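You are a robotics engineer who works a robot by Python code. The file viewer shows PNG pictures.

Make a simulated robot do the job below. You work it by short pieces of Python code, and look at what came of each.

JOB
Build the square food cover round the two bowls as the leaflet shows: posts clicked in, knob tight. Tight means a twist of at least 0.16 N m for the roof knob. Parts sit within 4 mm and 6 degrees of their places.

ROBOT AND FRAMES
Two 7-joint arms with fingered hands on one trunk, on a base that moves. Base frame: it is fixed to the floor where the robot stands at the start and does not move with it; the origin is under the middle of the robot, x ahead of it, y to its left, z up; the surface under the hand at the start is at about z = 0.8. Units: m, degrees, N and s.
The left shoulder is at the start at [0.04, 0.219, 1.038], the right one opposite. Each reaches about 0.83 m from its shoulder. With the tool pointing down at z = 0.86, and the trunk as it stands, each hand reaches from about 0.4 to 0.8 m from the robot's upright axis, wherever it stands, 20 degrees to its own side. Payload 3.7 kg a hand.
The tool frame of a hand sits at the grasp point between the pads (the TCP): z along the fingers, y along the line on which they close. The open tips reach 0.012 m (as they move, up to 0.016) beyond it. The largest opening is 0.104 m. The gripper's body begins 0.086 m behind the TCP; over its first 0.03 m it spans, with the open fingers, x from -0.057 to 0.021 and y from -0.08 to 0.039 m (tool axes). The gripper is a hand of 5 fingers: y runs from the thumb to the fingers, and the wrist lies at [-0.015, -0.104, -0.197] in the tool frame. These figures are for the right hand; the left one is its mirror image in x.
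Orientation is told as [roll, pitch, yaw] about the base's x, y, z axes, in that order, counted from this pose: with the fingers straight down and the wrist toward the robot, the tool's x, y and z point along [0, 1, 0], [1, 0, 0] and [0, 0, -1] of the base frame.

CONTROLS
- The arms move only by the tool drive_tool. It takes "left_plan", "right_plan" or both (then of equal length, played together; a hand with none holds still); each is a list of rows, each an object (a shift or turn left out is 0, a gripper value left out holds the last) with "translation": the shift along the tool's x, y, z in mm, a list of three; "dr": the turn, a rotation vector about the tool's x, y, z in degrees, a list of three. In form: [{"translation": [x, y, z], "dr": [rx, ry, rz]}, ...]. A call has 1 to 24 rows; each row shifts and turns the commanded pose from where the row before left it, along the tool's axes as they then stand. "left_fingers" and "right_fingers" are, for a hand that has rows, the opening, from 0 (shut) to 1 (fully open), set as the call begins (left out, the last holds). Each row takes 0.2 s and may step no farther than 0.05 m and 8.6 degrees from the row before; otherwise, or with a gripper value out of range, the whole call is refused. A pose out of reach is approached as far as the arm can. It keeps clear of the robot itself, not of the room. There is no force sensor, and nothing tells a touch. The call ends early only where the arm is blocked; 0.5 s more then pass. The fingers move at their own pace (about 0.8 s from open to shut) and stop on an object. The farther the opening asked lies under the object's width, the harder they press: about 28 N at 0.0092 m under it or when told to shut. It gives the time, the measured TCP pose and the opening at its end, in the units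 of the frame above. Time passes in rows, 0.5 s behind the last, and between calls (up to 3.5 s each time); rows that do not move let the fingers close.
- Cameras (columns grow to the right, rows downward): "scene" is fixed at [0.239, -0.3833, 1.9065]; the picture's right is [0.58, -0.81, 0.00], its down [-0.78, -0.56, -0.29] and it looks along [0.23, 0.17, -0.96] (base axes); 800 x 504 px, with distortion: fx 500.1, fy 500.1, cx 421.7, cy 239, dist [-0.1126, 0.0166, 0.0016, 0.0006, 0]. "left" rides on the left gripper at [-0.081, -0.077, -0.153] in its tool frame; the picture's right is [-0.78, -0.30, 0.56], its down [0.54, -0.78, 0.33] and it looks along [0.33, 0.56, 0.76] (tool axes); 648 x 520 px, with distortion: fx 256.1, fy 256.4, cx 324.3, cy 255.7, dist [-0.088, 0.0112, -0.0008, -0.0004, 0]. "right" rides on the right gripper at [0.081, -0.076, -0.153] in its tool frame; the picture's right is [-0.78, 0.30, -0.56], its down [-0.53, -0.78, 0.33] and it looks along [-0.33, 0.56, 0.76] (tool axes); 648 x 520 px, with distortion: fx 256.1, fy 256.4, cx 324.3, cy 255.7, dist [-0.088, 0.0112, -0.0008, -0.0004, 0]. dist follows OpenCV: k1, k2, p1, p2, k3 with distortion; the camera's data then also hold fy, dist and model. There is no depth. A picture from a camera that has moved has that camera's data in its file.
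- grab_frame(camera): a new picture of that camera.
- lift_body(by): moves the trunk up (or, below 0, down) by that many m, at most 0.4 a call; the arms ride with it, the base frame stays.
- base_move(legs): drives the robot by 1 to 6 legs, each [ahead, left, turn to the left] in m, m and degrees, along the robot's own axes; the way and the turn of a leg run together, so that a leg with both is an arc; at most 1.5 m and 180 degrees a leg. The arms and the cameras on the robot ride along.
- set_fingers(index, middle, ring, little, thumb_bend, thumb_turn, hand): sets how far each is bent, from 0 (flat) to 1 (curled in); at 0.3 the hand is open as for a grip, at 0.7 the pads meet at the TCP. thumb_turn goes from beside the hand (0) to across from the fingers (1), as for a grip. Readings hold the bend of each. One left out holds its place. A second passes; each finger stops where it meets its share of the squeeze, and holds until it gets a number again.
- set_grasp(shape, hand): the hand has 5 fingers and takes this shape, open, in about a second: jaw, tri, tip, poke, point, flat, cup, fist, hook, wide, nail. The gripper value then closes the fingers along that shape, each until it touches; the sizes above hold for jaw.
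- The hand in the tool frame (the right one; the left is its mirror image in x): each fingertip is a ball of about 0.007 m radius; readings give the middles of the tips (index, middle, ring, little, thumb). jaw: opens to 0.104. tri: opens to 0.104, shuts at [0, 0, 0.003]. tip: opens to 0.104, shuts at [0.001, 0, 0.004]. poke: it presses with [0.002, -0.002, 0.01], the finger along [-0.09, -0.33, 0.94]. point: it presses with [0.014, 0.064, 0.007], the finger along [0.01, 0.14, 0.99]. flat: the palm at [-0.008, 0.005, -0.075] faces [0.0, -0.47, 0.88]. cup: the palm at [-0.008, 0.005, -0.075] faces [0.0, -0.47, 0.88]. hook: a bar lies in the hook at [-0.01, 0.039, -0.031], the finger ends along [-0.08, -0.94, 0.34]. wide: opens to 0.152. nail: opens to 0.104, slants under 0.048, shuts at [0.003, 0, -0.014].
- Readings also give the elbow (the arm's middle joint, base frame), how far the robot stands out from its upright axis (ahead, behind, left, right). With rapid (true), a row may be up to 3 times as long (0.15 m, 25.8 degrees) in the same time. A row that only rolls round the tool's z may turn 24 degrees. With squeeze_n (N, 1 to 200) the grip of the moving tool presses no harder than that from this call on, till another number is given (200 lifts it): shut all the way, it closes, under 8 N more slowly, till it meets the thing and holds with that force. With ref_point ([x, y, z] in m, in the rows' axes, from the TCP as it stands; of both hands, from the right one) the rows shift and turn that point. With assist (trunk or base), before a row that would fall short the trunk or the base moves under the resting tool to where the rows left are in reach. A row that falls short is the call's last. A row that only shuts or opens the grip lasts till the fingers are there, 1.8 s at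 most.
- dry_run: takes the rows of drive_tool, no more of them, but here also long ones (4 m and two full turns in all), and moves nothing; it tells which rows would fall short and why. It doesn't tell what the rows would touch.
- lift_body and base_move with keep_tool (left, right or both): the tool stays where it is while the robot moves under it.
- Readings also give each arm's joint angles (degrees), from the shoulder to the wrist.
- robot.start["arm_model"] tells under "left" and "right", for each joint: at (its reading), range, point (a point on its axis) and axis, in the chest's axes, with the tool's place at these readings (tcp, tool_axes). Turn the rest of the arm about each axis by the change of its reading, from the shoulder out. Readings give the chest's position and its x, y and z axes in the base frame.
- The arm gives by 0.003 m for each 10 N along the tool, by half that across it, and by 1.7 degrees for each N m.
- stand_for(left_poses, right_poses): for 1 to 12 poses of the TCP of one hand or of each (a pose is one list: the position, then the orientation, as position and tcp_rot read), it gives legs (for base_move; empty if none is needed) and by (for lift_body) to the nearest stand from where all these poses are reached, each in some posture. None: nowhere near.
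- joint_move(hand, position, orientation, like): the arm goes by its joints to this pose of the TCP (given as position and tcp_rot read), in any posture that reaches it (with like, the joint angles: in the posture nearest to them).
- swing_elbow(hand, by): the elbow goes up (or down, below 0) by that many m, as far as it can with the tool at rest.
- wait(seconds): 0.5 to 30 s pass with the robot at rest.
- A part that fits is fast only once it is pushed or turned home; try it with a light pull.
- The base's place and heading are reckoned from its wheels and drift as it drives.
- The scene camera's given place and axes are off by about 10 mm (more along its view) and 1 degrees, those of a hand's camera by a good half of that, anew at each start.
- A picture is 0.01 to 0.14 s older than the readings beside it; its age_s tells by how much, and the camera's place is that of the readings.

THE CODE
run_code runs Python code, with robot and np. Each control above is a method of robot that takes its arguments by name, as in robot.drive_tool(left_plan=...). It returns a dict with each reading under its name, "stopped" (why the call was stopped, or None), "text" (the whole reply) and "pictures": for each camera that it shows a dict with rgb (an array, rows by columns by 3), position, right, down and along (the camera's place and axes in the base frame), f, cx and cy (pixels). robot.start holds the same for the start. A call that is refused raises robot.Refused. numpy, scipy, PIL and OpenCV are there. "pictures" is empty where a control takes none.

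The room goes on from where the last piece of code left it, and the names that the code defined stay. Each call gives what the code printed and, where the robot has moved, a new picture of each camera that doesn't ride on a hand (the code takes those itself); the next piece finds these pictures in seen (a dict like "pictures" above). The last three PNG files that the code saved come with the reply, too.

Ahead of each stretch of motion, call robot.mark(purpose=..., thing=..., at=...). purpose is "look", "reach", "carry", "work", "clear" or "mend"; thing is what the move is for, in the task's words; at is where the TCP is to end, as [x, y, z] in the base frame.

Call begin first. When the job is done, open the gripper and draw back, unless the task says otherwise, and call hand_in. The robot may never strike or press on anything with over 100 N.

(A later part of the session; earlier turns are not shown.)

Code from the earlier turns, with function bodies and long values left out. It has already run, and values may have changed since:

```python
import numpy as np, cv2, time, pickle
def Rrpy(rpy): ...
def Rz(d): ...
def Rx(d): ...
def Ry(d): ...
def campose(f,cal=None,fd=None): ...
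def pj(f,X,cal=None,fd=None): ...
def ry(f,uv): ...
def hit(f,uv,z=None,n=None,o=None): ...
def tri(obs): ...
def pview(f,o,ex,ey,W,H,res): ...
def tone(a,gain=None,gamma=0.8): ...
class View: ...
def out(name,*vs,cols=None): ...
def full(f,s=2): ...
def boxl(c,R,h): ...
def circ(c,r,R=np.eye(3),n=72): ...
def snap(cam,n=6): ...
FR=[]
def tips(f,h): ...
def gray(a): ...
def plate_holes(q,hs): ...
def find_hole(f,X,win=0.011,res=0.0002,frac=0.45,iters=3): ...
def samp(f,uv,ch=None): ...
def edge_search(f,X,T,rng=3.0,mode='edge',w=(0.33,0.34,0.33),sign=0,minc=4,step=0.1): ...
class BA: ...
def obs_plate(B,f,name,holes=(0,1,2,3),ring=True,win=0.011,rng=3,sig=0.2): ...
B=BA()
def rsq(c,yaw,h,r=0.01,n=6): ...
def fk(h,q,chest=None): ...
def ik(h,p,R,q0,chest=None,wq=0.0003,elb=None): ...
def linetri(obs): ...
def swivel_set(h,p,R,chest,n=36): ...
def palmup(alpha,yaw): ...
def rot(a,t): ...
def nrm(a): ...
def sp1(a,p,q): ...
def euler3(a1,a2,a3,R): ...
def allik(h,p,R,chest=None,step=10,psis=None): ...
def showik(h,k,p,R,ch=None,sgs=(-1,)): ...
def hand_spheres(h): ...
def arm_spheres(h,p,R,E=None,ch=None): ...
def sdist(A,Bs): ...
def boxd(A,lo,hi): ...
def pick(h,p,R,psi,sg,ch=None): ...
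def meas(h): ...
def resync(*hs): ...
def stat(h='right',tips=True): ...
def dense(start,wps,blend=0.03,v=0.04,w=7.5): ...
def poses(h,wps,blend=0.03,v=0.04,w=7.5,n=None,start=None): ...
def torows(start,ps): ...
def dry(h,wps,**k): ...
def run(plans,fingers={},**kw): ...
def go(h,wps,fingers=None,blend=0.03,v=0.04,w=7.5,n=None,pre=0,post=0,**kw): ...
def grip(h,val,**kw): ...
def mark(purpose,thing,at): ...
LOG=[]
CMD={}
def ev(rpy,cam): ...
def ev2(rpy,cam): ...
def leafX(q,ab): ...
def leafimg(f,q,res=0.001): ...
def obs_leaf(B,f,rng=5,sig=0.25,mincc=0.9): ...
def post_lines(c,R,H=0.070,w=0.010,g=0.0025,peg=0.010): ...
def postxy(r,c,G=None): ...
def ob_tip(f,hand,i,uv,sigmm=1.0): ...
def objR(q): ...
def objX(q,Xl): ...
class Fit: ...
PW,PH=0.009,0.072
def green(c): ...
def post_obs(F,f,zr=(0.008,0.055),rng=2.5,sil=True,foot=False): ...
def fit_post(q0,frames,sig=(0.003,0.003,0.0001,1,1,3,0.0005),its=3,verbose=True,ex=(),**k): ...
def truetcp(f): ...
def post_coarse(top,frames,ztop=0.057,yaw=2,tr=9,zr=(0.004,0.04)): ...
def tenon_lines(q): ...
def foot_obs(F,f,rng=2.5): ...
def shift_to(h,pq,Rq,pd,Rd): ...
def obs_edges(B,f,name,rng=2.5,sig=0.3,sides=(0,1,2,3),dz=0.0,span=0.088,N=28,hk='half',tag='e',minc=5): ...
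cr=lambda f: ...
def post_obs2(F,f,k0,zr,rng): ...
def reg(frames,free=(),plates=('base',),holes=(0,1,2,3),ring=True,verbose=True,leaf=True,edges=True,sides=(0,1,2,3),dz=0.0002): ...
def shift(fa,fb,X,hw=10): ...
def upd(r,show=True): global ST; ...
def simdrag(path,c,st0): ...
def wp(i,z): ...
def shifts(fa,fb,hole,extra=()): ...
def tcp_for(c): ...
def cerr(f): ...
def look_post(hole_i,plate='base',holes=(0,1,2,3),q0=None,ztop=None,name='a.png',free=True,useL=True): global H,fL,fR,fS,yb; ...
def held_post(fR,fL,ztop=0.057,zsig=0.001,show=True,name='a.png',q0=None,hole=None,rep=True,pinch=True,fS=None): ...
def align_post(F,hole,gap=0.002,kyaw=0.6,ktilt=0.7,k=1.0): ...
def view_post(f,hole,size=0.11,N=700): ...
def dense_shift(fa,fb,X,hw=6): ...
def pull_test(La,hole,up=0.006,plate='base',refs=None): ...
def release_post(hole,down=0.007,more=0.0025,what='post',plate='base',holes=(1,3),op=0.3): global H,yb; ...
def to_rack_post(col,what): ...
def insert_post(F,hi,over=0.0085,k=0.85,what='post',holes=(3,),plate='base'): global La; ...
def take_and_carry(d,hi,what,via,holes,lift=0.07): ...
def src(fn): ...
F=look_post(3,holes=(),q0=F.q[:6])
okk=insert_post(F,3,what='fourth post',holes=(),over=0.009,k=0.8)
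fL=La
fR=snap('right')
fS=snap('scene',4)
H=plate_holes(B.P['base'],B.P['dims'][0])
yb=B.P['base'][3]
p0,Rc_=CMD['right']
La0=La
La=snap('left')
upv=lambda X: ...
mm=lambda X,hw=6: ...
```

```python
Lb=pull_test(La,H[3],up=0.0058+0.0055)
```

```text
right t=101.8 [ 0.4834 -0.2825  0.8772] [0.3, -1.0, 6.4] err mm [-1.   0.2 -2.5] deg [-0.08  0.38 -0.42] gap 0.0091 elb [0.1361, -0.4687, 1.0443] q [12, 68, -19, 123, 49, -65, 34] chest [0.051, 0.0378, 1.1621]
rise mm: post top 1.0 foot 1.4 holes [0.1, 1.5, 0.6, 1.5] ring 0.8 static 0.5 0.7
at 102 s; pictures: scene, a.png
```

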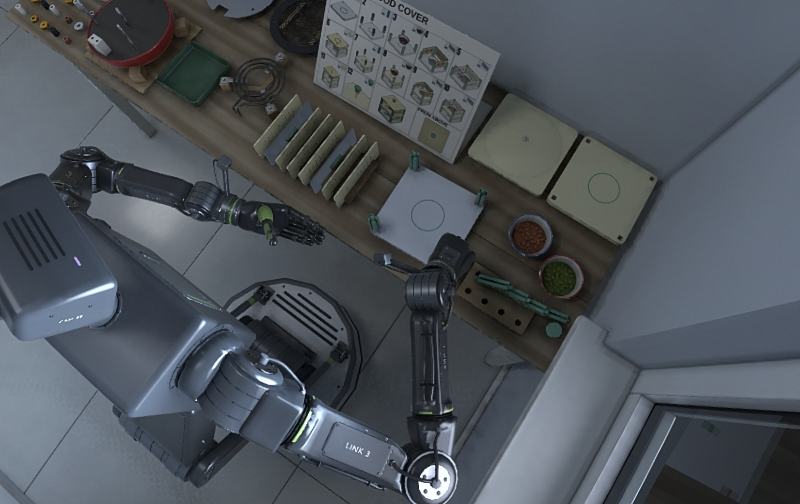

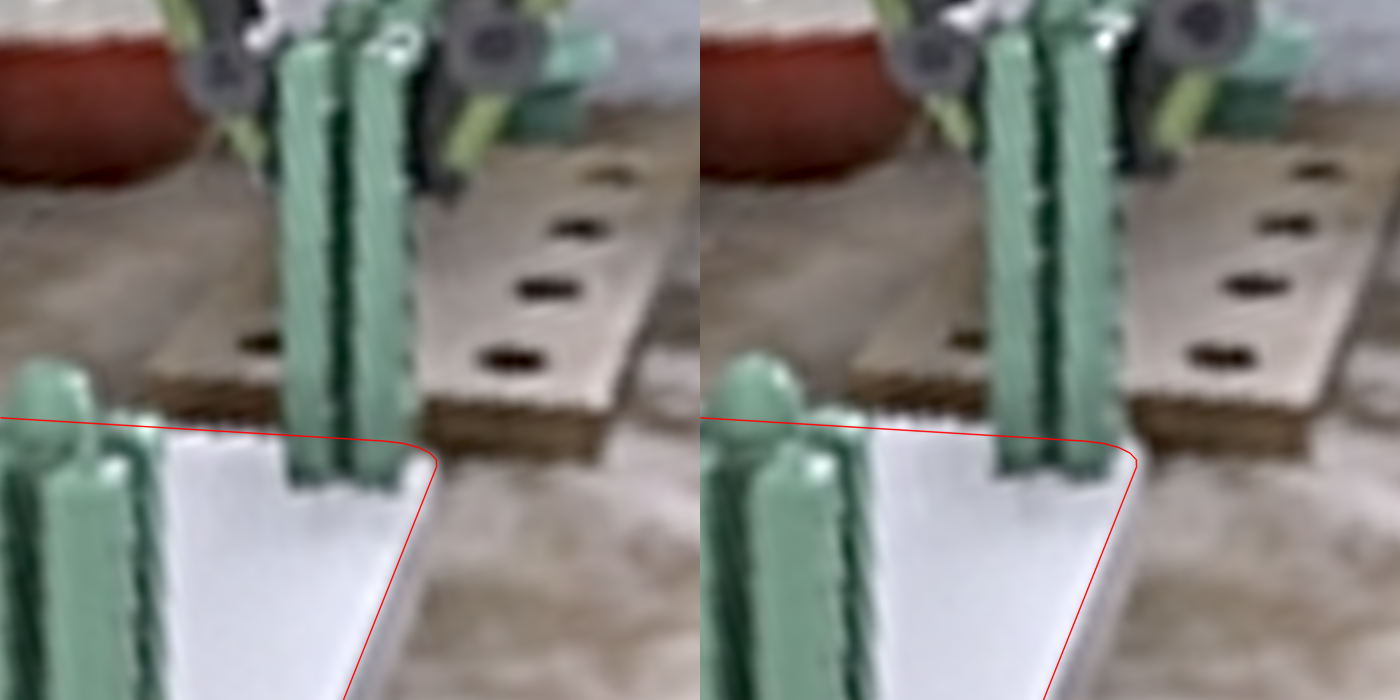

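```python
release_post(H[3],down=0.008,more=0.003,what='fourth post',holes=())
fS1,fL1,fR1=FR[-3:]
out('b.png',full(fR1,2))
```

```text
right t=102.5 [ 0.4834 -0.2824  0.8764] [0.3, -1.5, 6.7] err mm [-1.   0.3  4.7] deg [-0.02 -0.11 -0.12] gap 0.0091 elb [0.1333, -0.4707, 1.0468] q [12, 68, -19, 123, 48, -64, 34] chest [0.05, 0.0384, 1.1617]
right t=103.5 [ 0.4863 -0.2807  0.868 ] [0.4, -1.3, 6.7] err mm [ 1.9  2.  -0.7] deg [ 0.06  0.1  -0.12] gap 0.0351 elb [0.1347, -0.4727, 1.0402] q [11, 67, -19, 122, 47, -63, 34] chest [0.0514, 0.0382, 1.1616]
   bend [0.54, 0.97, 0.99, 0.99, 0.57, 1.0] tips [[-0.5, 26.8, 4.2], [-8.2, -3.6, -52.7], [-24.5, -5.1, -60.8], [-35.9, -8.1, -66.1], [-0.3, -25.1, 3.6]]
plate [ 0.5638 -0.1879  0.8181  4.474 ] moved [-0.1  0.3 -0.1 -0.1]
tips from post axis mm [29.3 22.6]
at 104 s; pictures: scene, a.png, b.png
```

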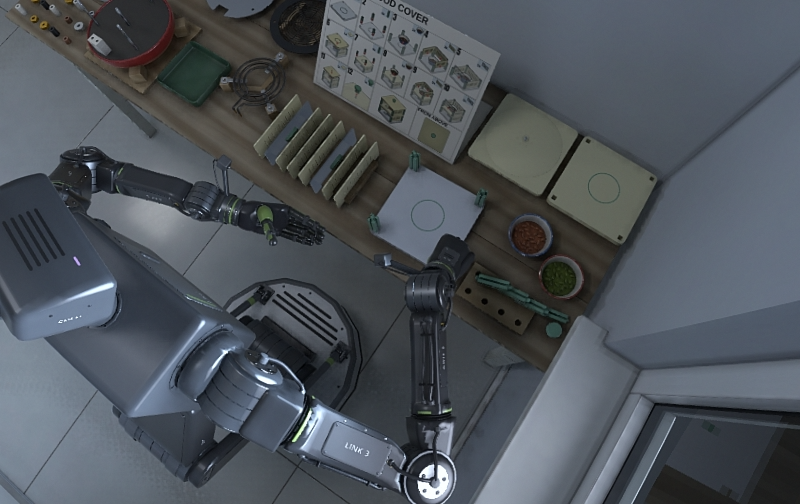

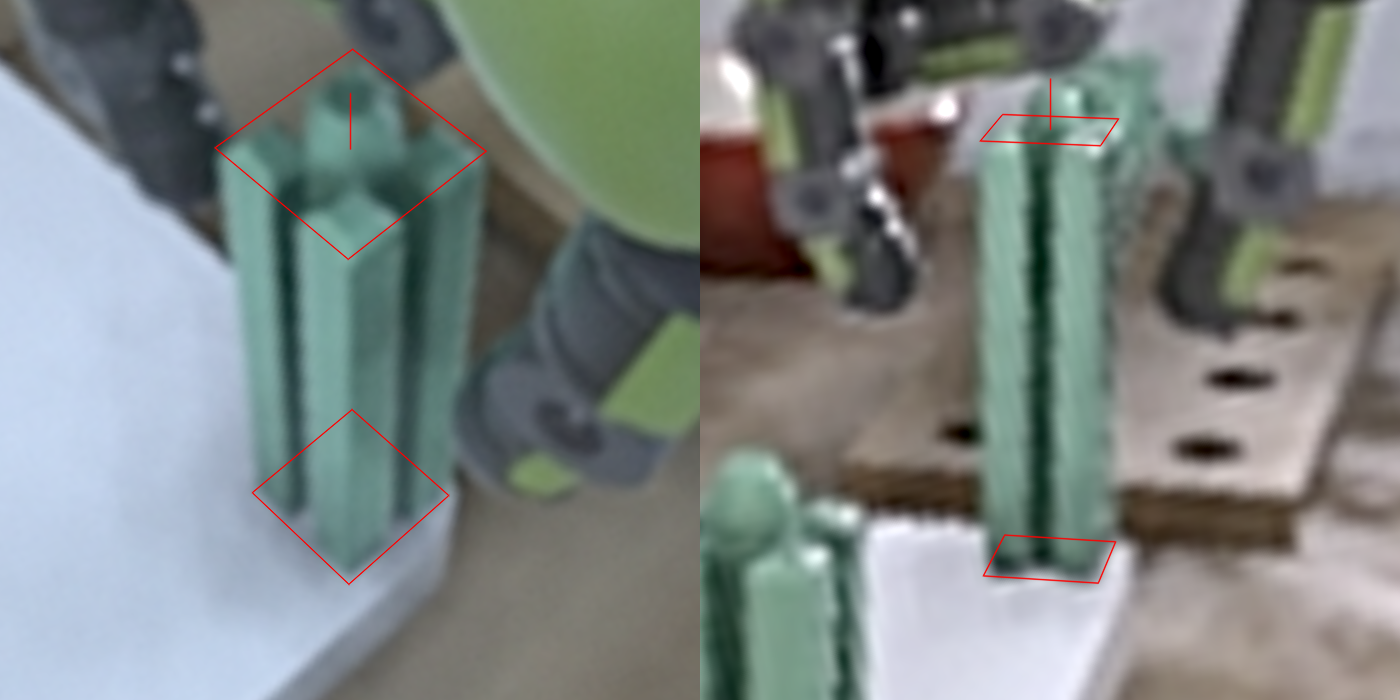

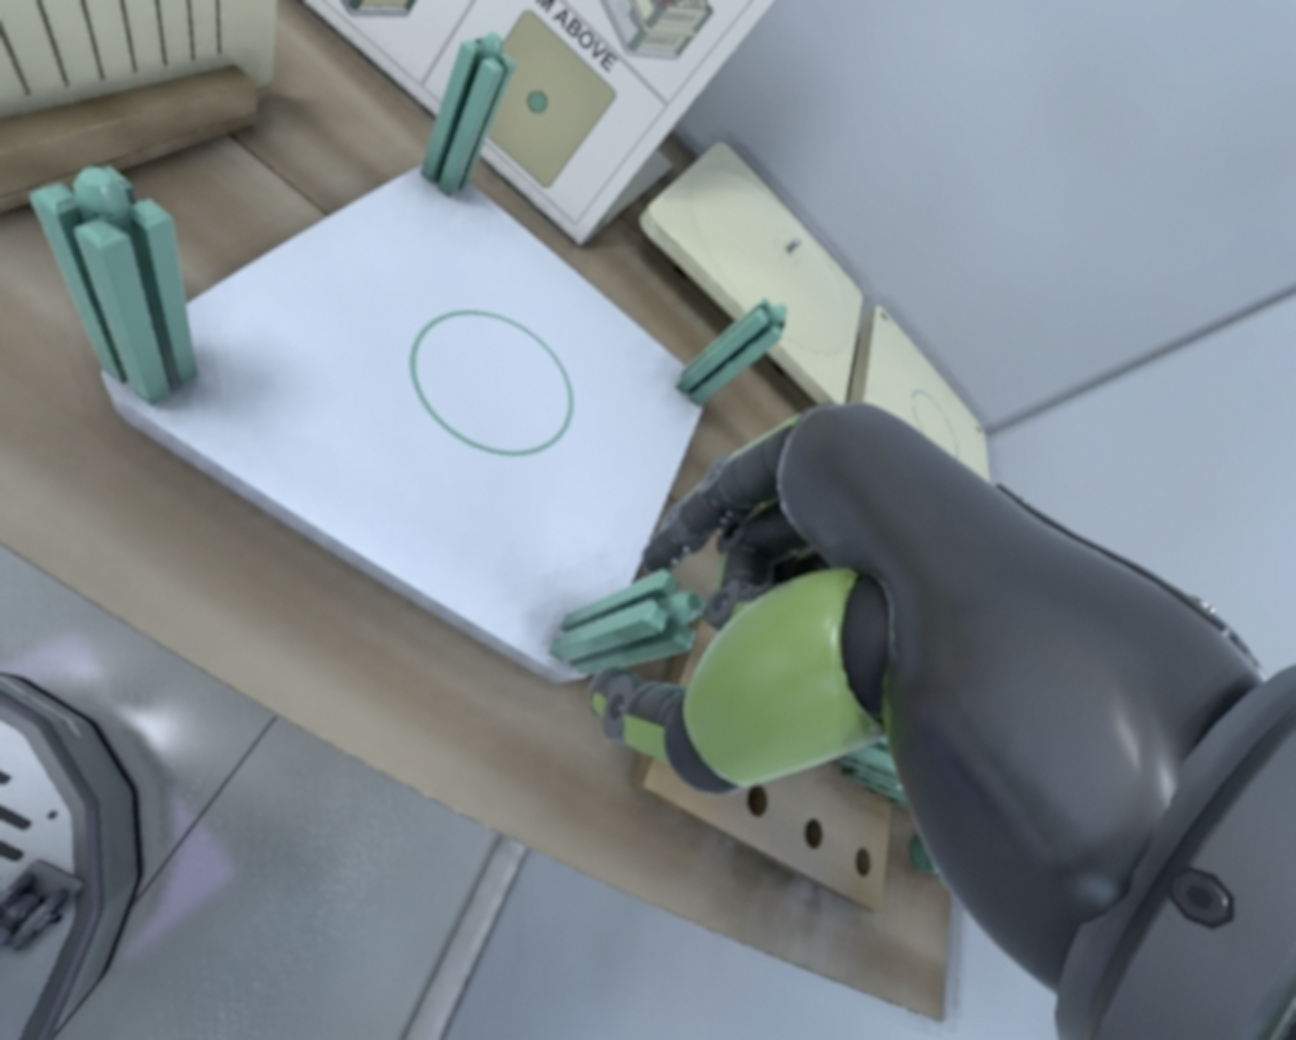

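```python
fS=snap('scene',8); fL=snap('left',8); b=reg([fS,fL],holes=(),verbose=True)
cb=np.array([0.65,-0.405,0.82]); cr_=np.array([0.61,-0.505,0.82])
out('a.png',View(fS,(cb+cr_)/2,0.3,900,up=(1,0,0),sharp=0.7),View(fL,(cb+cr_)/2,0.22,900,sharp=0.7))
cand=[]
for f in FR:
    if f['cam']!='scene':
        u=pj(f,cb)[0]
        if 20<u[0]<628 and 20<u[1]<500: cand.append((f['id'],f['cam'],round(f['st']['clock'],1),u.round().tolist(),round(float(np.linalg.norm(campose(f)[0]-cb)),2)))
print([c for c in cand if c[1]=='right'])
```

```text
114 scene [('ring', 36), ('e', 42)] fd None
115 left [('ring', 33), ('e', 63)] fd (array([ 0.4,  0.6, -0.3]), array([0.1 , 0.01, 0.06]))
[(2, 'right', 0.0, [328.0, 254.0], 0.47), (4, 'right', 2.0, [297.0, 272.0], 0.57), (7, 'right', 3.6, [304.0, 302.0], 0.56), (12, 'right', 14.1, [326.0, 243.0], 0.42), (15, 'right', 15.6, [356.0, 223.0], 0.37), (17, 'right', 17.0, [373.0, 212.0], 0.33), (20, 'right', 21.6, [465.0, 318.0], 0.5), (22, 'right', 22.5, [478.0, 289.0], 0.49), (24, 'right', 23.6, [481.0, 286.0], 0.48), (26, 'right', 24.7, [483.0, 286.0], 0.48), (30, 'right', 30.4, [349.0, 246.0], 0.32), (33, 'right', 32.4, [443.0, 363.0], 0.39), (35, 'right', 34.1, [443.0, 363.0], 0.39), (39, 'right', 36.6, [461.0, 342.0], 0.44), (42, 'right', 38.9, [481.0, 316.0], 0.49), (45, 'right', 40.1, [464.0, 277.0], 0.48), (54, 'right', 46.3, [466.0, 279.0], 0.48), (56, 'right', 47.9, [459.0, 277.0], 0.49), (59, 'right', 51.7, [436.0, 293.0], 0.28), (62, 'right', 55.8, [331.0, 206.0], 0.34), (63, 'right', 57.1, [344.0, 192.0], 0.32), (67, 'right', 63.4, [466.0, 433.0], 0.45), (70, 'right', 64.3, [461.0, 439.0], 0.45), (72, 'right', 65.8, [471.0, 441.0], 0.44), (78, 'right', 70.6, [475.0, 442.0], 0.44), (79, 'right', 76.1, [318.0, 170.0], 0.31), (83, 'right',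 81.6, [379.0, 394.0], 0.31), (86, 'right', 82.5, [382.0, 403.0], 0.3), (93, 'right', 88.1, [393.0, 404.0], 0.29), (94, 'right', 92.7, [287.0, 146.0], 0.31), (98, 'right', 96.7, [403.0, 271.0], 0.37), (101, 'right', 97.3, [402.0, 272.0], 0.37), (104, 'right', 97.3, [402.0, 272.0], 0.37), (107, 'right', 99.7, [411.0, 269.0], 0.37), (113, 'right', 103.5, [417.0, 267.0], 0.36)]
at 104 s; pictures: a.png
```

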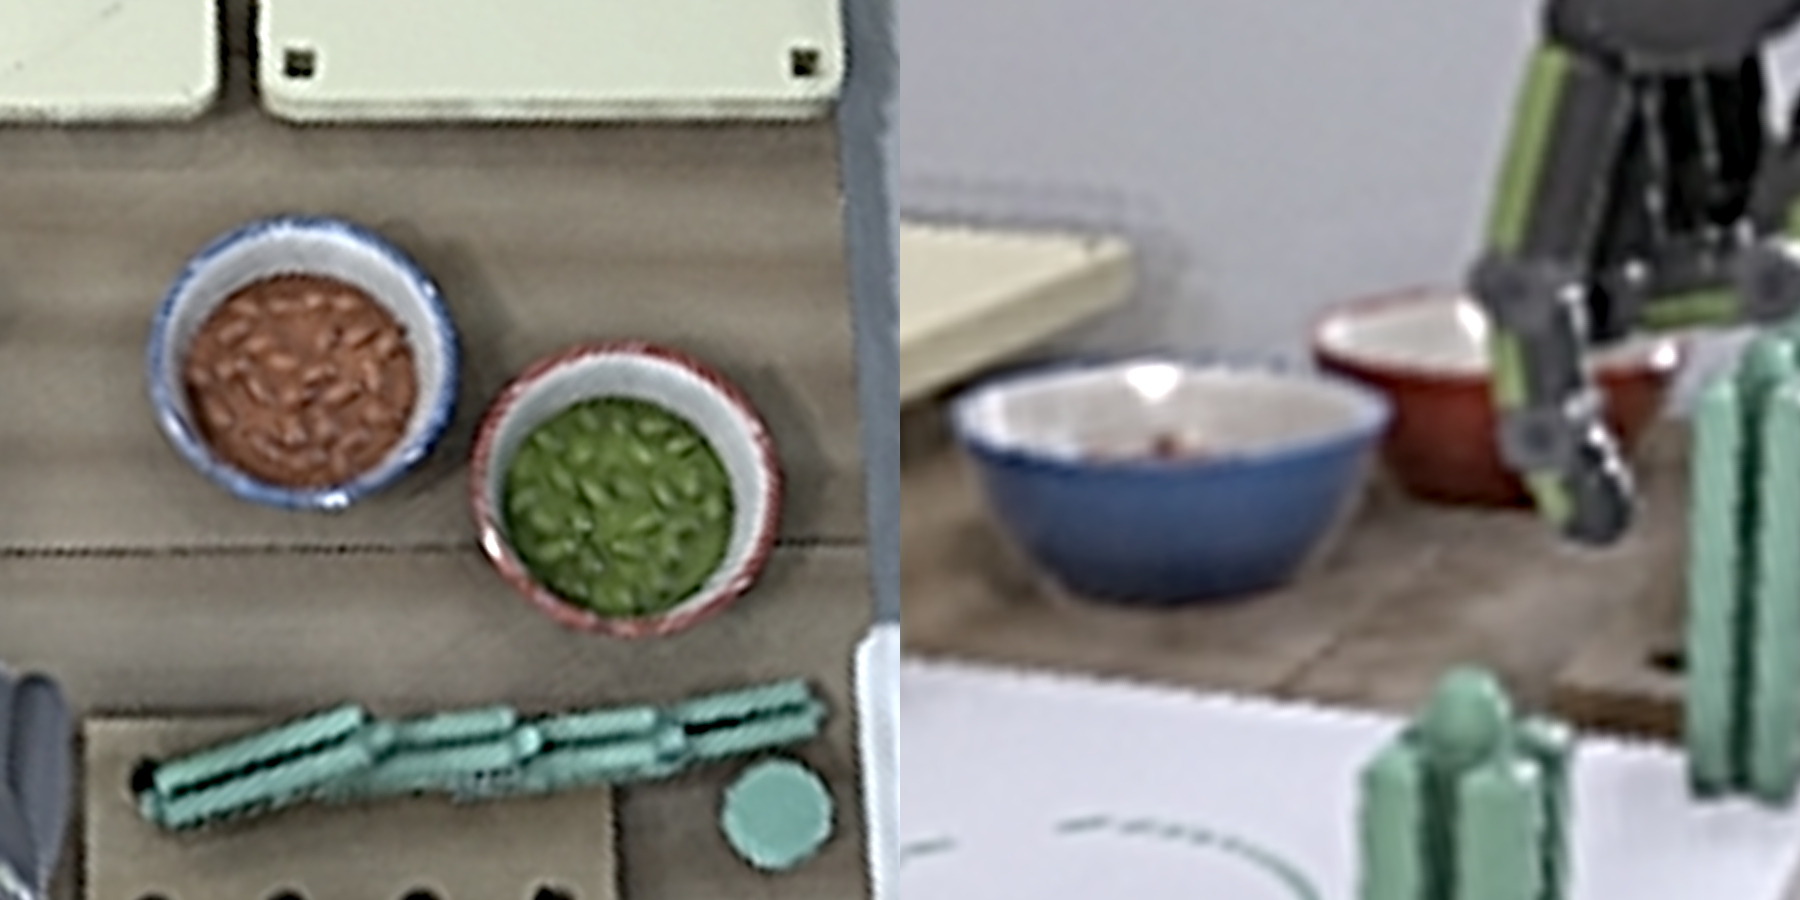

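```python
ids=[63,79,94,62,59,83]
out('a.png',*[View(FR[i],cb,0.2,600,sharp=0.7) for i in ids],cols=3)
```

```text
at 104 s; pictures: a.png
```

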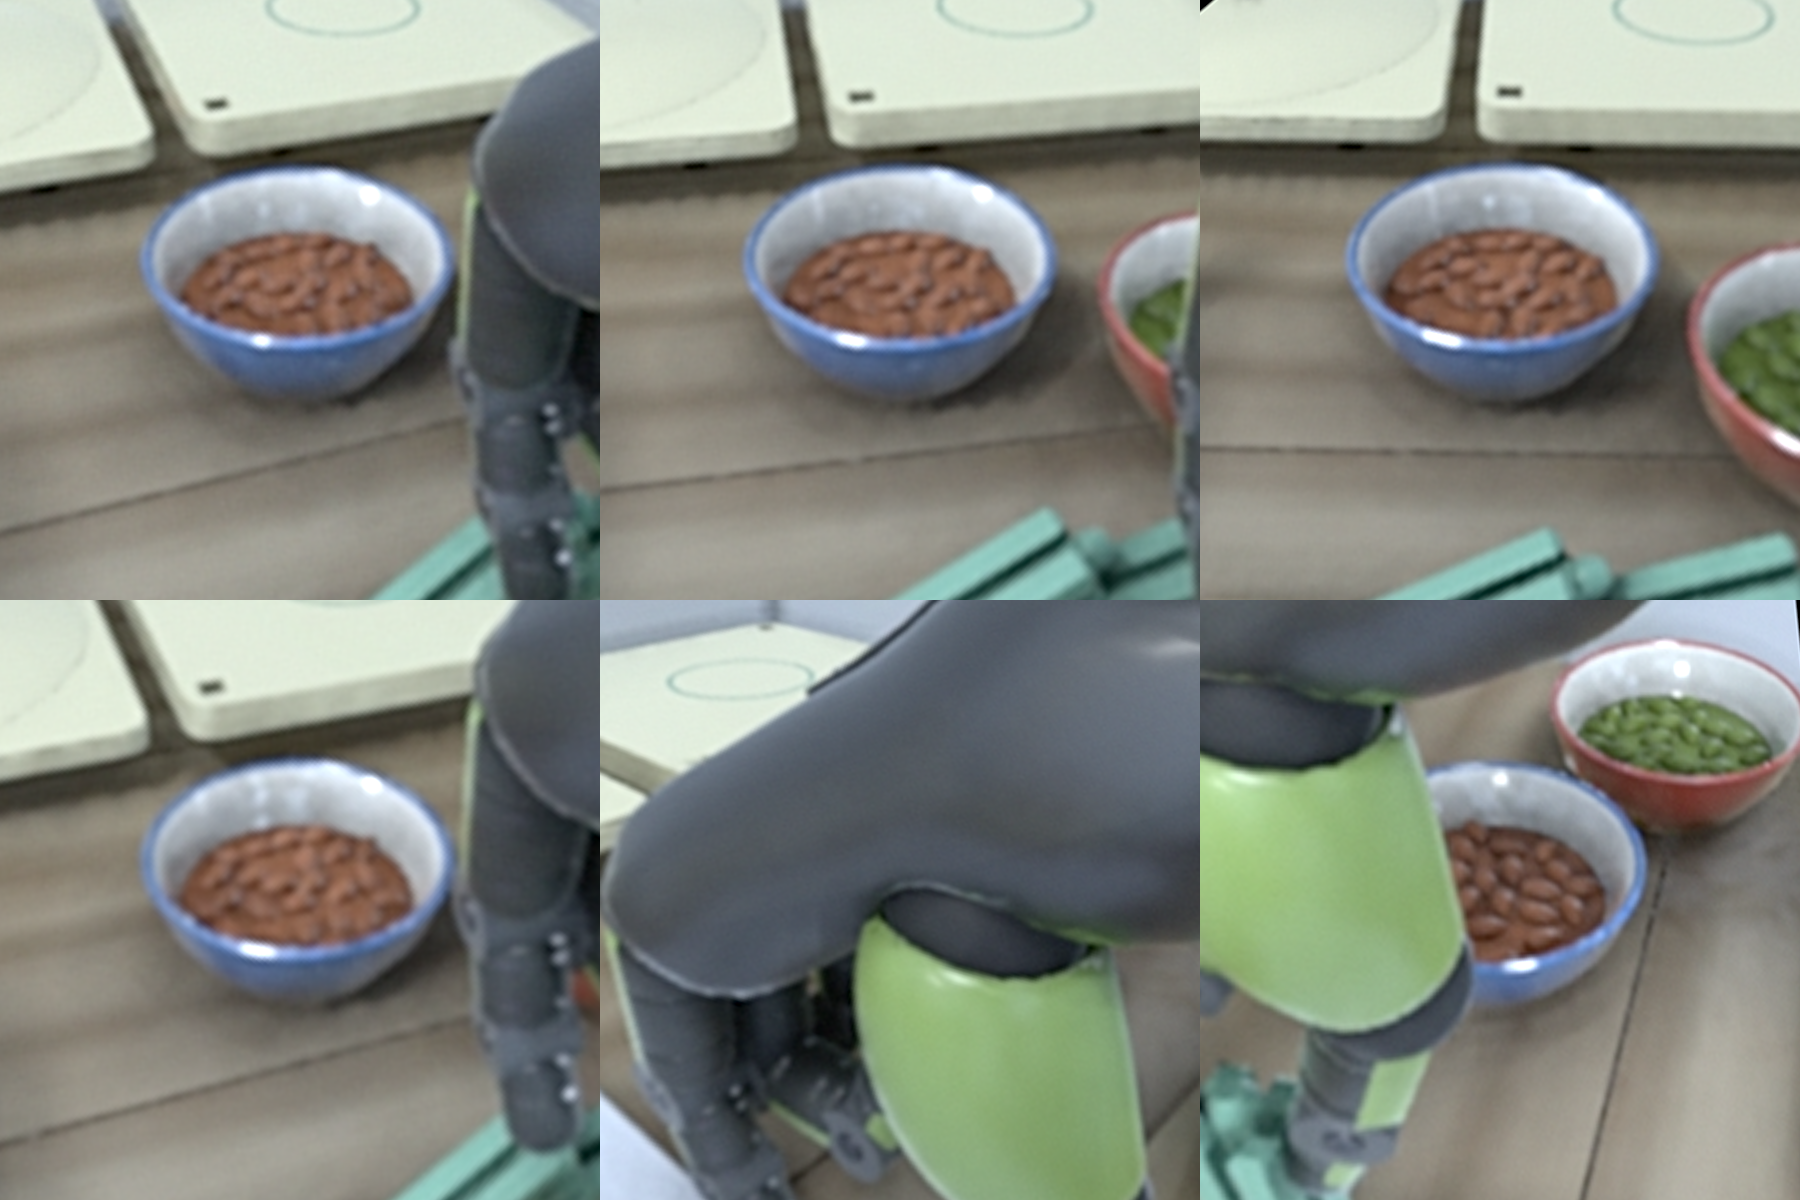

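```python
src10='''
def bowl_obs(F,f,col,rng=3,N=48,skip=None):
    """q: x,y,zrim(centre of the rim tube),rx,ry,Rm,rt"""
    q=F.q; pos=campose(f)[0]; t=np.linspace(0,2*np.pi,N,endpoint=False); U0=np.c_[np.cos(t),np.sin(t),0*t]; T0=np.c_[-np.sin(t),np.cos(t),0*t]
    Rb=lambda q:Rx(q[3])@Ry(q[4])
    U=U0@Rb(q).T; T=T0@Rb(q).T; C=q[:3]+U*q[5]; d=pos-C; d/=np.linalg.norm(d,axis=1)[:,None]
    nn=np.cross(T,d); nn/=np.linalg.norm(nn,axis=1)[:,None]; nn*=np.sign(((pj(f,C+nn*1e-3)-pj(f,C))*(pj(f,C)-pj(f,q[:3]))).sum(1))[:,None]
    w=np.array((-0.8,-0.2,1) if col=='blue' else (1,-0.6,-0.4),np.float32)
    cs=(U*nrm(pos-q[:3])).sum(1); el=nrm(pos-q[:3])[2]
    for tag,sg,m in(('out',1,(cs<0.15)|(el>0.85)),('in',-1,np.ones(N,bool))):
        fn=lambda q,k=slice(None),sg=sg:q[:3]+(U0[k]@Rb(q).T)*q[5]+sg*nn[k]*q[6]
        X=fn(q); u=pj(f,X); tt=pj(f,X+T*1e-4)-u; s_=int(np.sign(np.median(((pj(f,C)-u)*np.c_[tt[:,1],-tt[:,0]]).sum(1))))
        ok,uv,n=edge_search(f,X,T,rng,'edge',w=w if tag=='out' else -np.array((1,0.3,0) if col=='blue' else (0,0.6,0.6)),sign=s_,minc=2.5)
        ci=samp(f,(uv+s_*n*1.0)[None])[0]@w; co=samp(f,(uv-s_*n*2.5)[None])[0]
        ok&=m&(ci>(14 if col=='blue' else 12))&(co@w<ci-6)
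        if tag=='in': ok&=(gray(co)>0.9*gray(samp(f,(uv+s_*n*1.0)[None])[0]))&(np.abs(co[:,0]-co[:,1])<0.16*gray(co))
        F.add(tag,f,lambda q,k=ok.copy(),fn=fn:fn(q,k),uv[ok],n[ok],0.4)
def fit_bowl(q0,frames,col,sig=(0.005,0.005,0.004,0.01,0.01,0.003,0.001),rep=True,name='a.png',size=0.16,rngs=(5,4,3,2,2),extra=None):
    F=Fit(q0,sig)
    for r in rngs:
        F.o=[]
        for f in frames: bowl_obs(F,f,col,r if f['cam']!='scene' else min(r,3))
        F.solve()
    print(col,F.q.round(4),'sd',(F.sd*[1e3,1e3,1e3,1,1,1e3,1e3]).round(2))
    if rep: F.report()
    if name:
        vs=[F.draw(View(f,F.q[:3]-[0,0,0.012],size,600,up=(1,0,0) if f['cam']=='scene' else (0,0,1),sharp=0.7)).line(circ(F.q[:3],F.q[5],Rx(F.q[3])@Ry(F.q[4]))) for f in frames]
        if extra is not None:
            for v in vs: extra(v)
        out(name,*vs,cols=3)
    return F
'''
open('lib10.py','w').write(src10); exec(src10)
Fb=fit_bowl([0.651,-0.406,0.838,0,0,0.047,0.002],[FR[63],FR[79],FR[94],FR[83],fS,fL],'blue')
Fr=fit_bowl([0.61,-0.505,0.838,0,0,0.047,0.002],[FR[94],FR[83],FR[86],FR[93],fS,fL],'red',name='b.png')
```

```text
blue [ 0.6546 -0.4055  0.839   0.0007 -0.0051  0.0487  0.0015] sd [0.1  0.06 0.1  0.01 0.01 0.07 0.04]
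   rout n27 -0.05±0.22 | rin n26 -0.05±0.43 | rout n27 -0.04±0.23 | rin n27 0.08±0.46 | rout n26 0.05±0.28 | rin n29 0.18±0.59 | rout n14 -0.16±0.29 | rin n16 -0.03±0.18 | sout n39 0.33±0.33 | sin n21 -0.26±0.17 | lin n13 0.49±0.24
red [ 0.6121 -0.5112  0.8387 -0.0016 -0.0017  0.0494  0.0018] sd [0.1  0.13 0.14 0.01 0.01 0.08 0.06]
   rout n15 0.50±0.64 | rin n17 0.81±0.81 | rout n4 -0.30±0.13 | rin n13 -0.00±0.52 | rout n5 -0.50±0.28 | rin n11 0.19±0.67 | rout n1 -0.81±0.00 | rin n6 -0.21±0.51 | sout n45 0.19±0.12 | sin n26 -0.20±0.12 | lin n9 0.29±0.22
at 104 s; pictures: a.png, b.png
```

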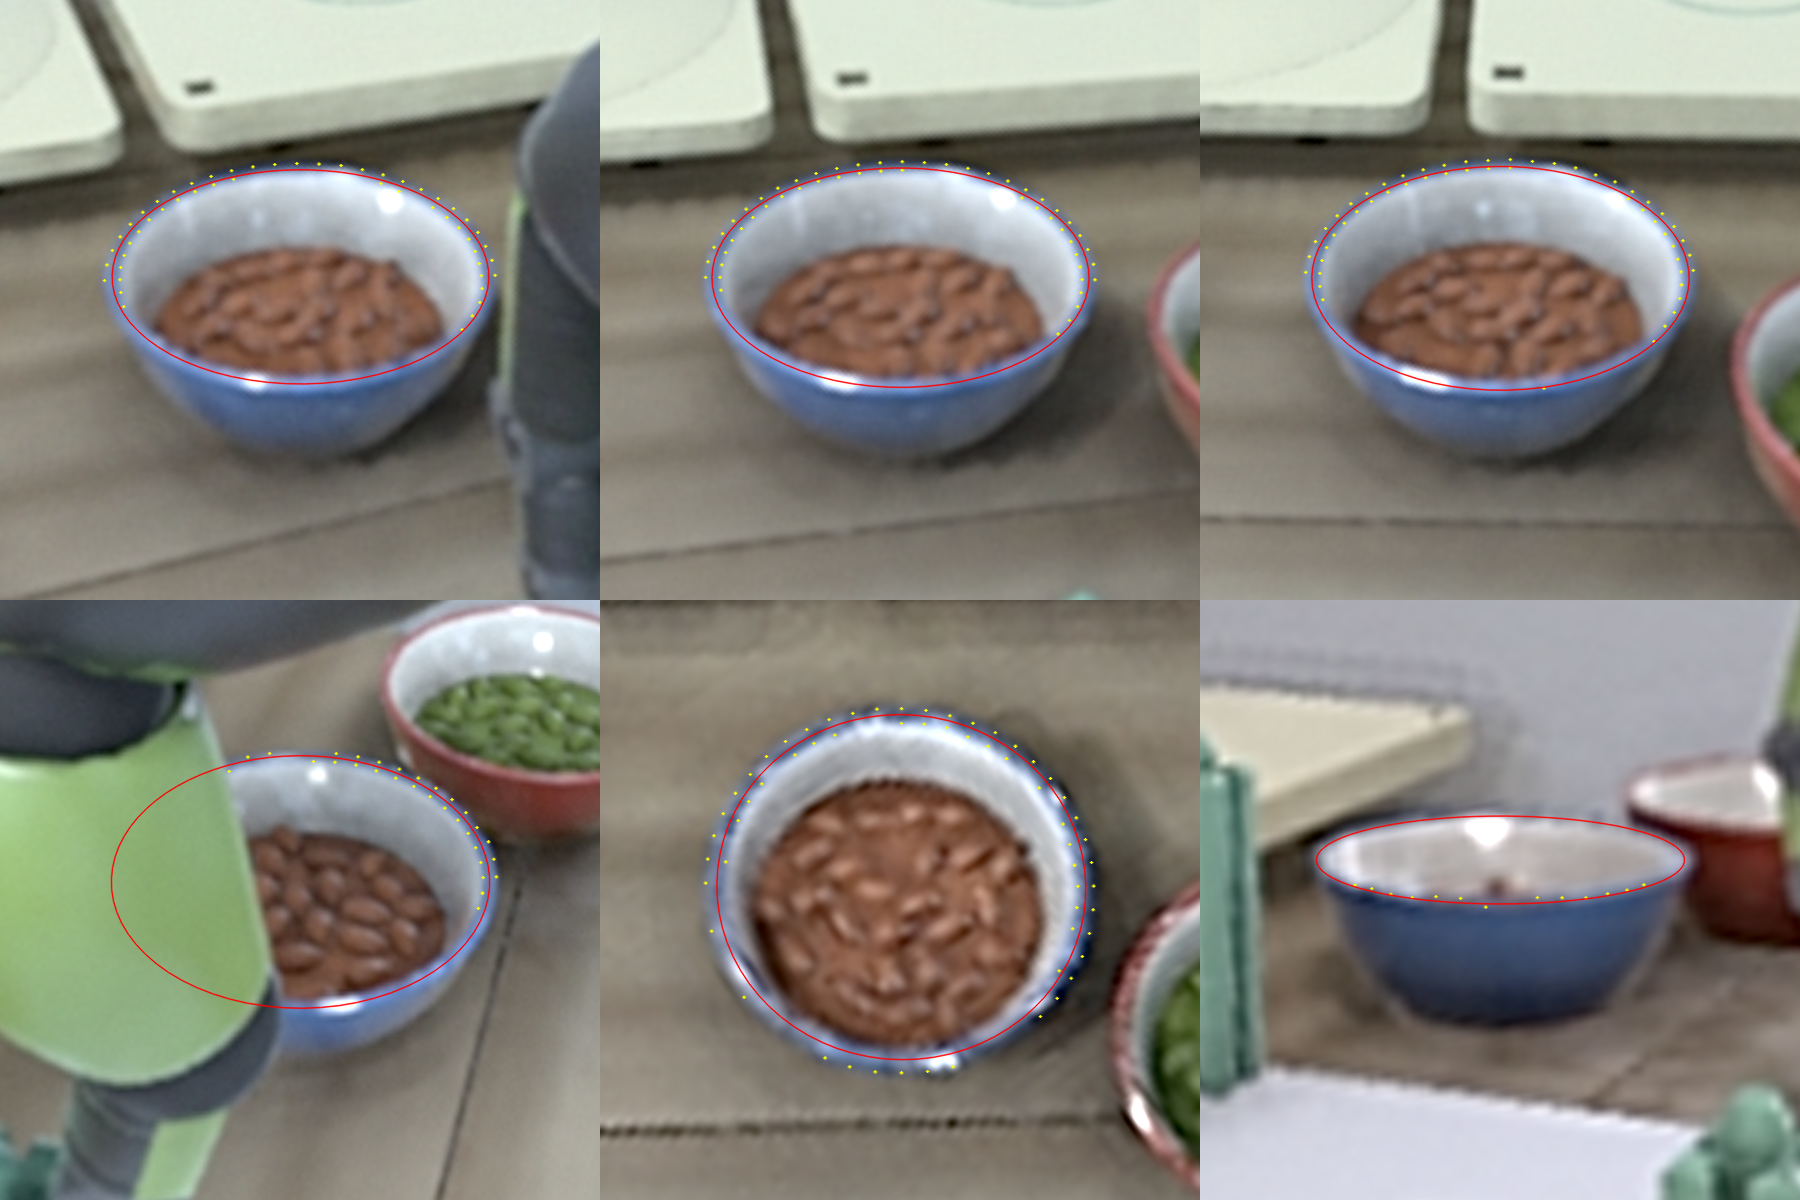

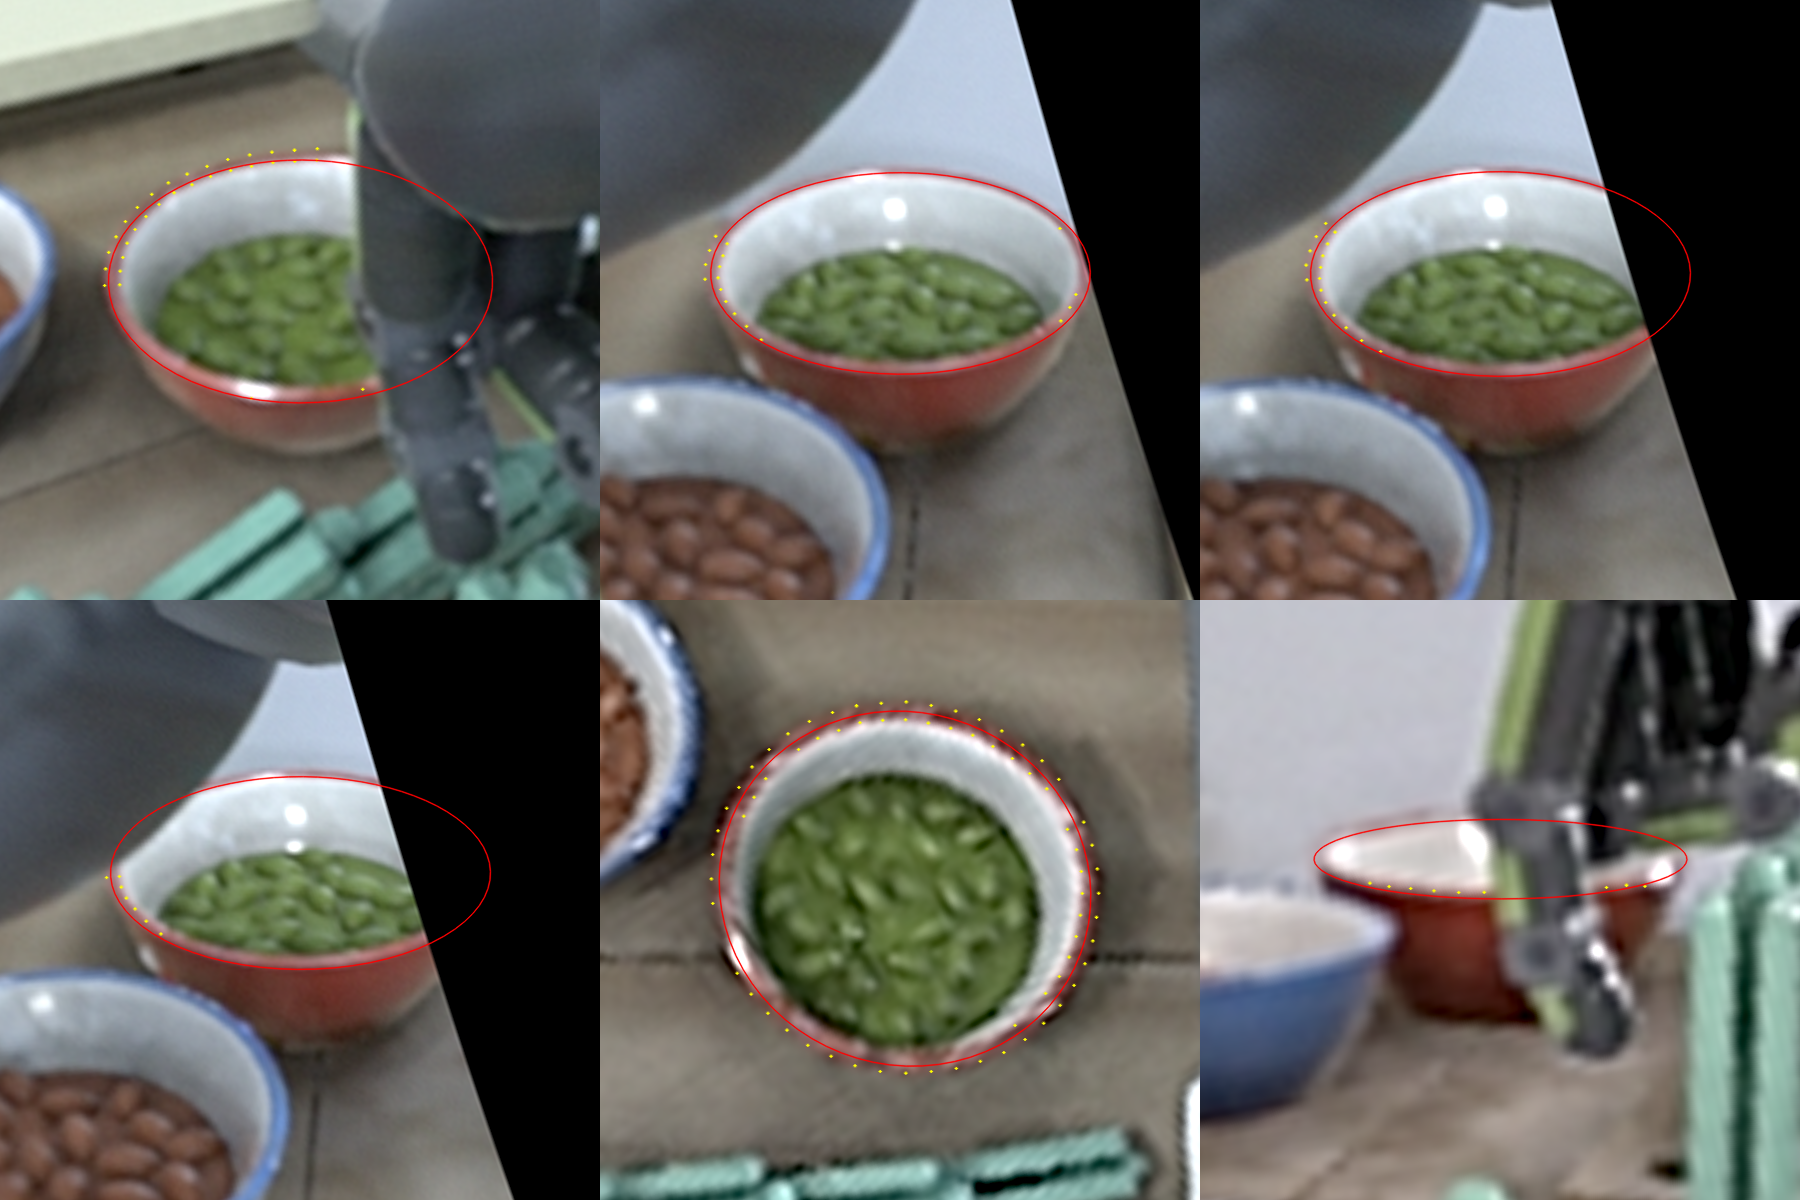

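```python
BB=Fb.q.copy(); BR=Fr.q.copy()
Rb=Rrpy([0,0,0]); cx=-0.007
tg=np.r_[BB[:2],0.878]-Rb@[cx,0,0]
p0,Rc_=CMD['right']
mark('reach','blue bowl',np.r_[tg[:2],0.828])
wps=[(p0+[0,0,0.058],Rc_,0.024),(tg+[-0.02,0.012,0.04],Rb,0.045),(tg,Rb,0.03)]
dry('right',wps,blend=[0.012,0.03])
go('right',wps,blend=[0.012,0.03]); 
upd(robot.set_grasp(shape='wide',hand='right')); stat()
fS,fL,fR=snap('scene',4),snap('left'),snap('right'); b=reg([fS,fL,fR],holes=())
out('a.png',View(fL,tg+[0,0,0.0],0.26,1000,sharp=0.7).ball(tips(fR,'right')).line(circ(BB[:3],0.05)),full(fR,1.5))
```

```text
dry 9 every row is in reach
right t=107.3 [ 0.6556 -0.3973  0.8769] [-0.1, 0.0, 0.2] err mm [ 1.   1.2 -1.1] deg [-0.1 -0.   0.2] gap 0.1496 elb [0.2626, -0.4114, 1.0219] q [46, 48, -27, 71, 52, -66, 3] chest [0.0524, 0.0381, 1.162]
   bend [0.16, 0.19, 0.19, 0.14, 0.0, 1.0] tips [[5.0, 80.6, -13.1], [-11.3, 78.5, -10.9], [-27.6, 76.0, -12.0], [-47.3, 68.7, -28.7], [-0.8, -82.7, -13.5]]
116 scene [('ring', 36), ('e', 42)] fd None
117 left [('ring', 33), ('e', 63)] fd (array([ 0.5,  1. , -0.9]), array([ 0.07, -0.  ,  0.05]))
118 right [('e', 20), ('leaf', 0)] fd (array([-0.1,  0.6,  0.1]), array([ 0.01,  0.  , -0.03]))
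at 107 s; pictures: scene, a.png
```

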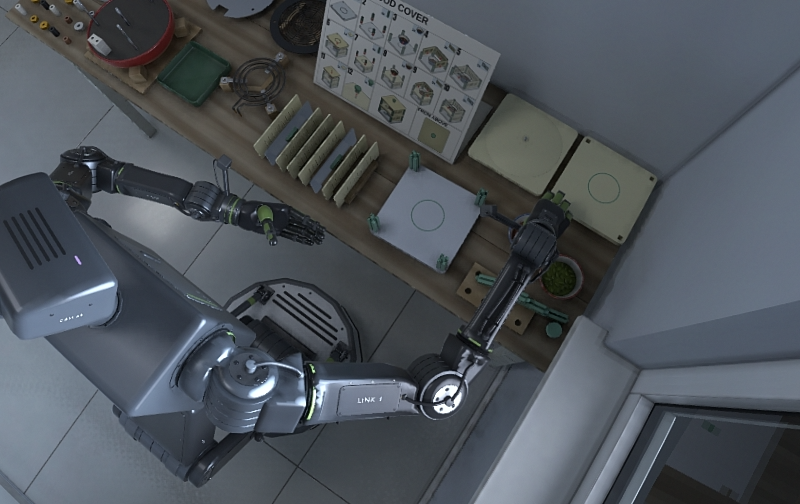

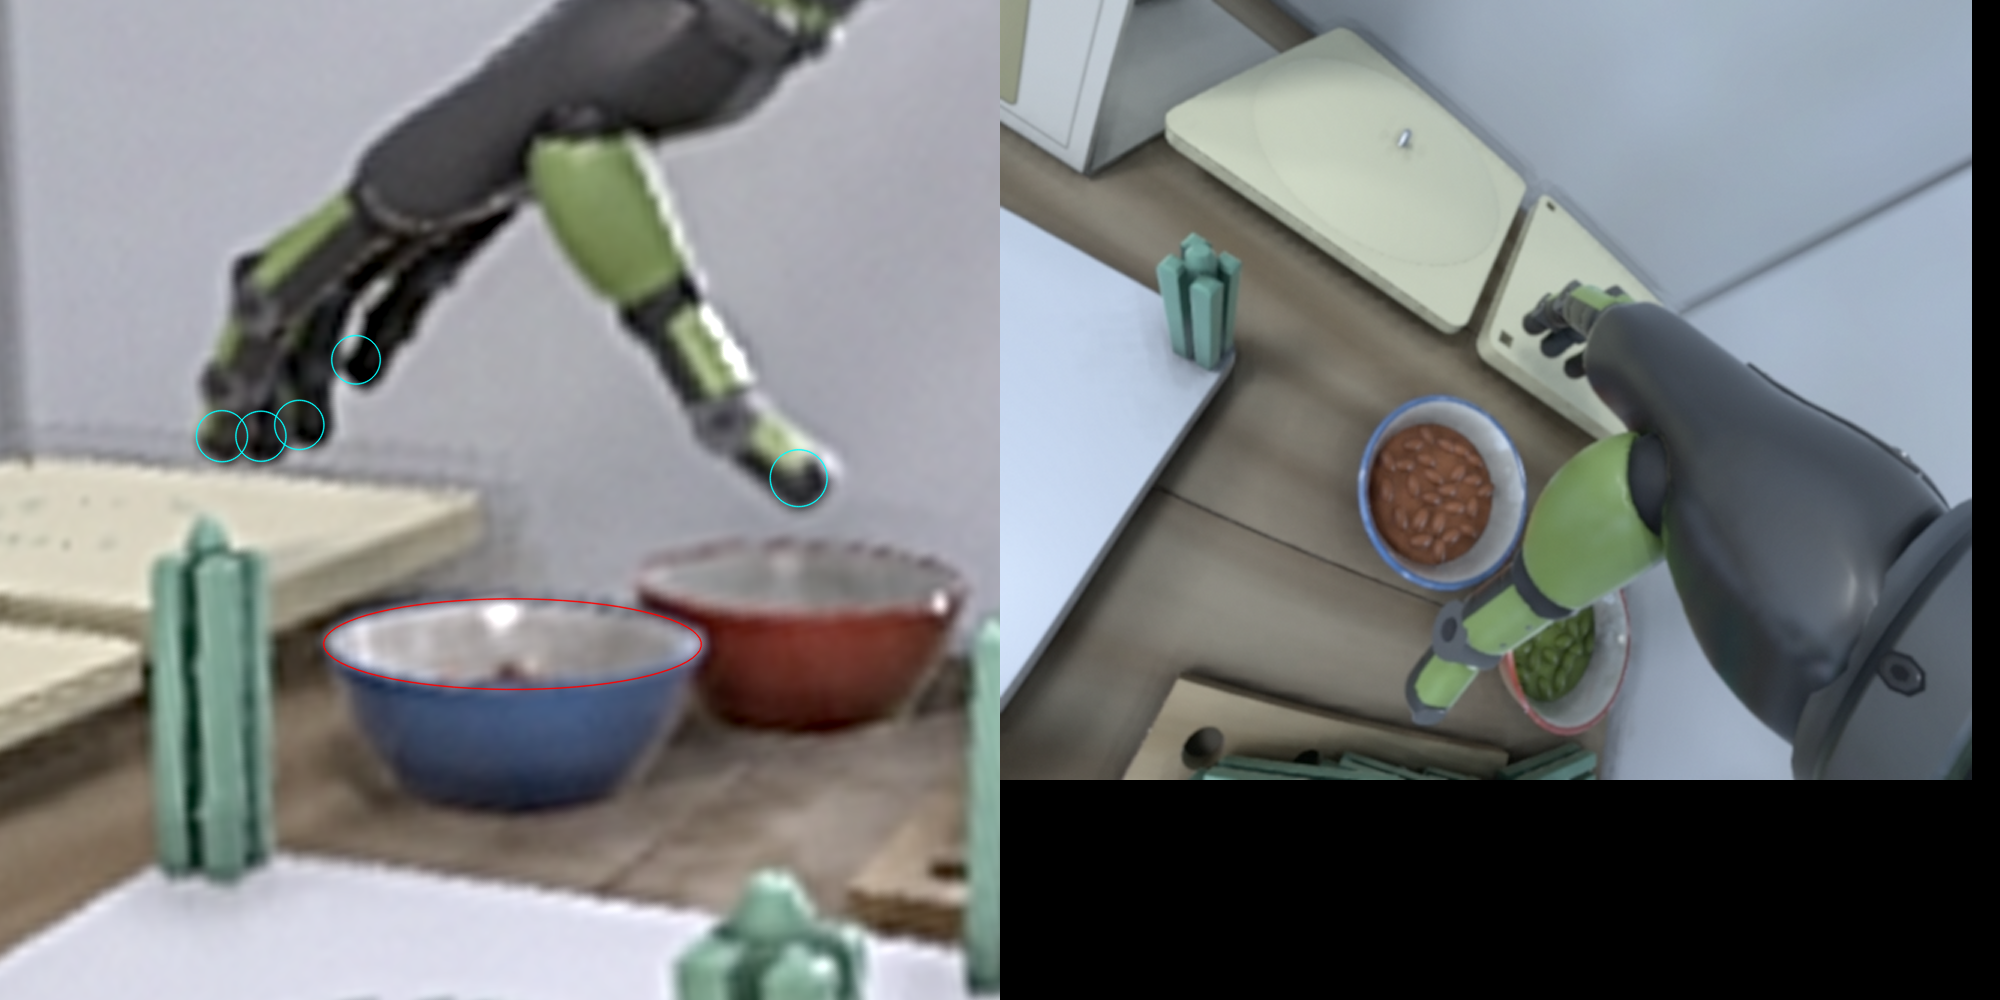

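```python
Fq=fit_bowl(BB,[fR],'blue',sig=(0.003,0.003,0.0003,0.01,0.01,0.0003,0.0003),name=None)
p,R=truetcp(fR); d=R.T@(Fq.q[:3]-p); print('bowl in tool',d*1000,'cmd err',cerr(fR)*1000)
tg=np.r_[BB[:2],0.835]-Rb@[-0.004,0,0]
tg[:2]+=0.5*((Fq.q[:2]-BB[:2])-cerr(fR)[:2]); print(tg)
mark('reach','blue bowl',tg)
go('right',[(tg,Rb)],v=0.014,fingers=0.83); stat()
fS,fL,fR=snap('scene',4),snap('left'),snap('right'); b=reg([fS,fL,fR],holes=(),verbose=False)
Fq=fit_bowl(BB,[fR],'blue',sig=(0.003,0.003,0.0003,0.01,0.01,0.0003,0.0003),name=None)
p,R=truetcp(fR); d=R.T@(Fq.q[:3]-p); print('bowl in tool',d*1000,'cmd err',cerr(fR)*1000)
out('a.png',View(fL,tg+[0,0,0.02],0.2,900,sharp=0.7).ball(tips(fR,'right')).line(circ(BB[:3],0.05)),View(fR,tg,0.18,900,sharp=0.7).line(circ(Fq.q[:3],0.05)))
```

```text
blue [ 0.6543 -0.4059  0.839   0.0006 -0.0051  0.0488  0.0016] sd [0.12 0.14 0.29 0.01 0.01 0.09 0.04]
   rout n48 -0.01±0.19 | rin n34 0.01±0.29
bowl in tool [-9.1319 -1.2053 37.9848] cmd err [ 0.9269  1.761  -1.0178]
[ 0.654  -0.4026  0.835 ]
right t=108.6 [ 0.6546 -0.4012  0.8348] [-0.1, 0.0, 0.2] err mm [ 0.6  1.4 -0.2] deg [-0.1 -0.   0.2] gap 0.1268 elb [0.2588, -0.4025, 1.0067] q [42, 46, -27, 67, 52, -60, 0] chest [0.0523, 0.0381, 1.162]
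   bend [0.26, 0.25, 0.23, 0.17, 0.0, 1.0] tips [[5.8, 68.1, -3.3], [-11.4, 69.4, -1.2], [-26.9, 71.3, -6.2], [-43.6, 66.5, -27.0], [-0.3, -69.2, -4.1]]
blue [ 0.6545 -0.4048  0.8387  0.0008 -0.0049  0.048   0.0013] sd [0.17 0.2  0.28 0.01 0.01 0.12 0.06]
   rout n15 -0.19±0.29 | rin n20 -0.01±0.21
bowl in tool [-4.6054 -0.5744 -3.3931] cmd err [1.1093 2.3271 0.3477]
at 109 s; pictures: scene, a.png
```

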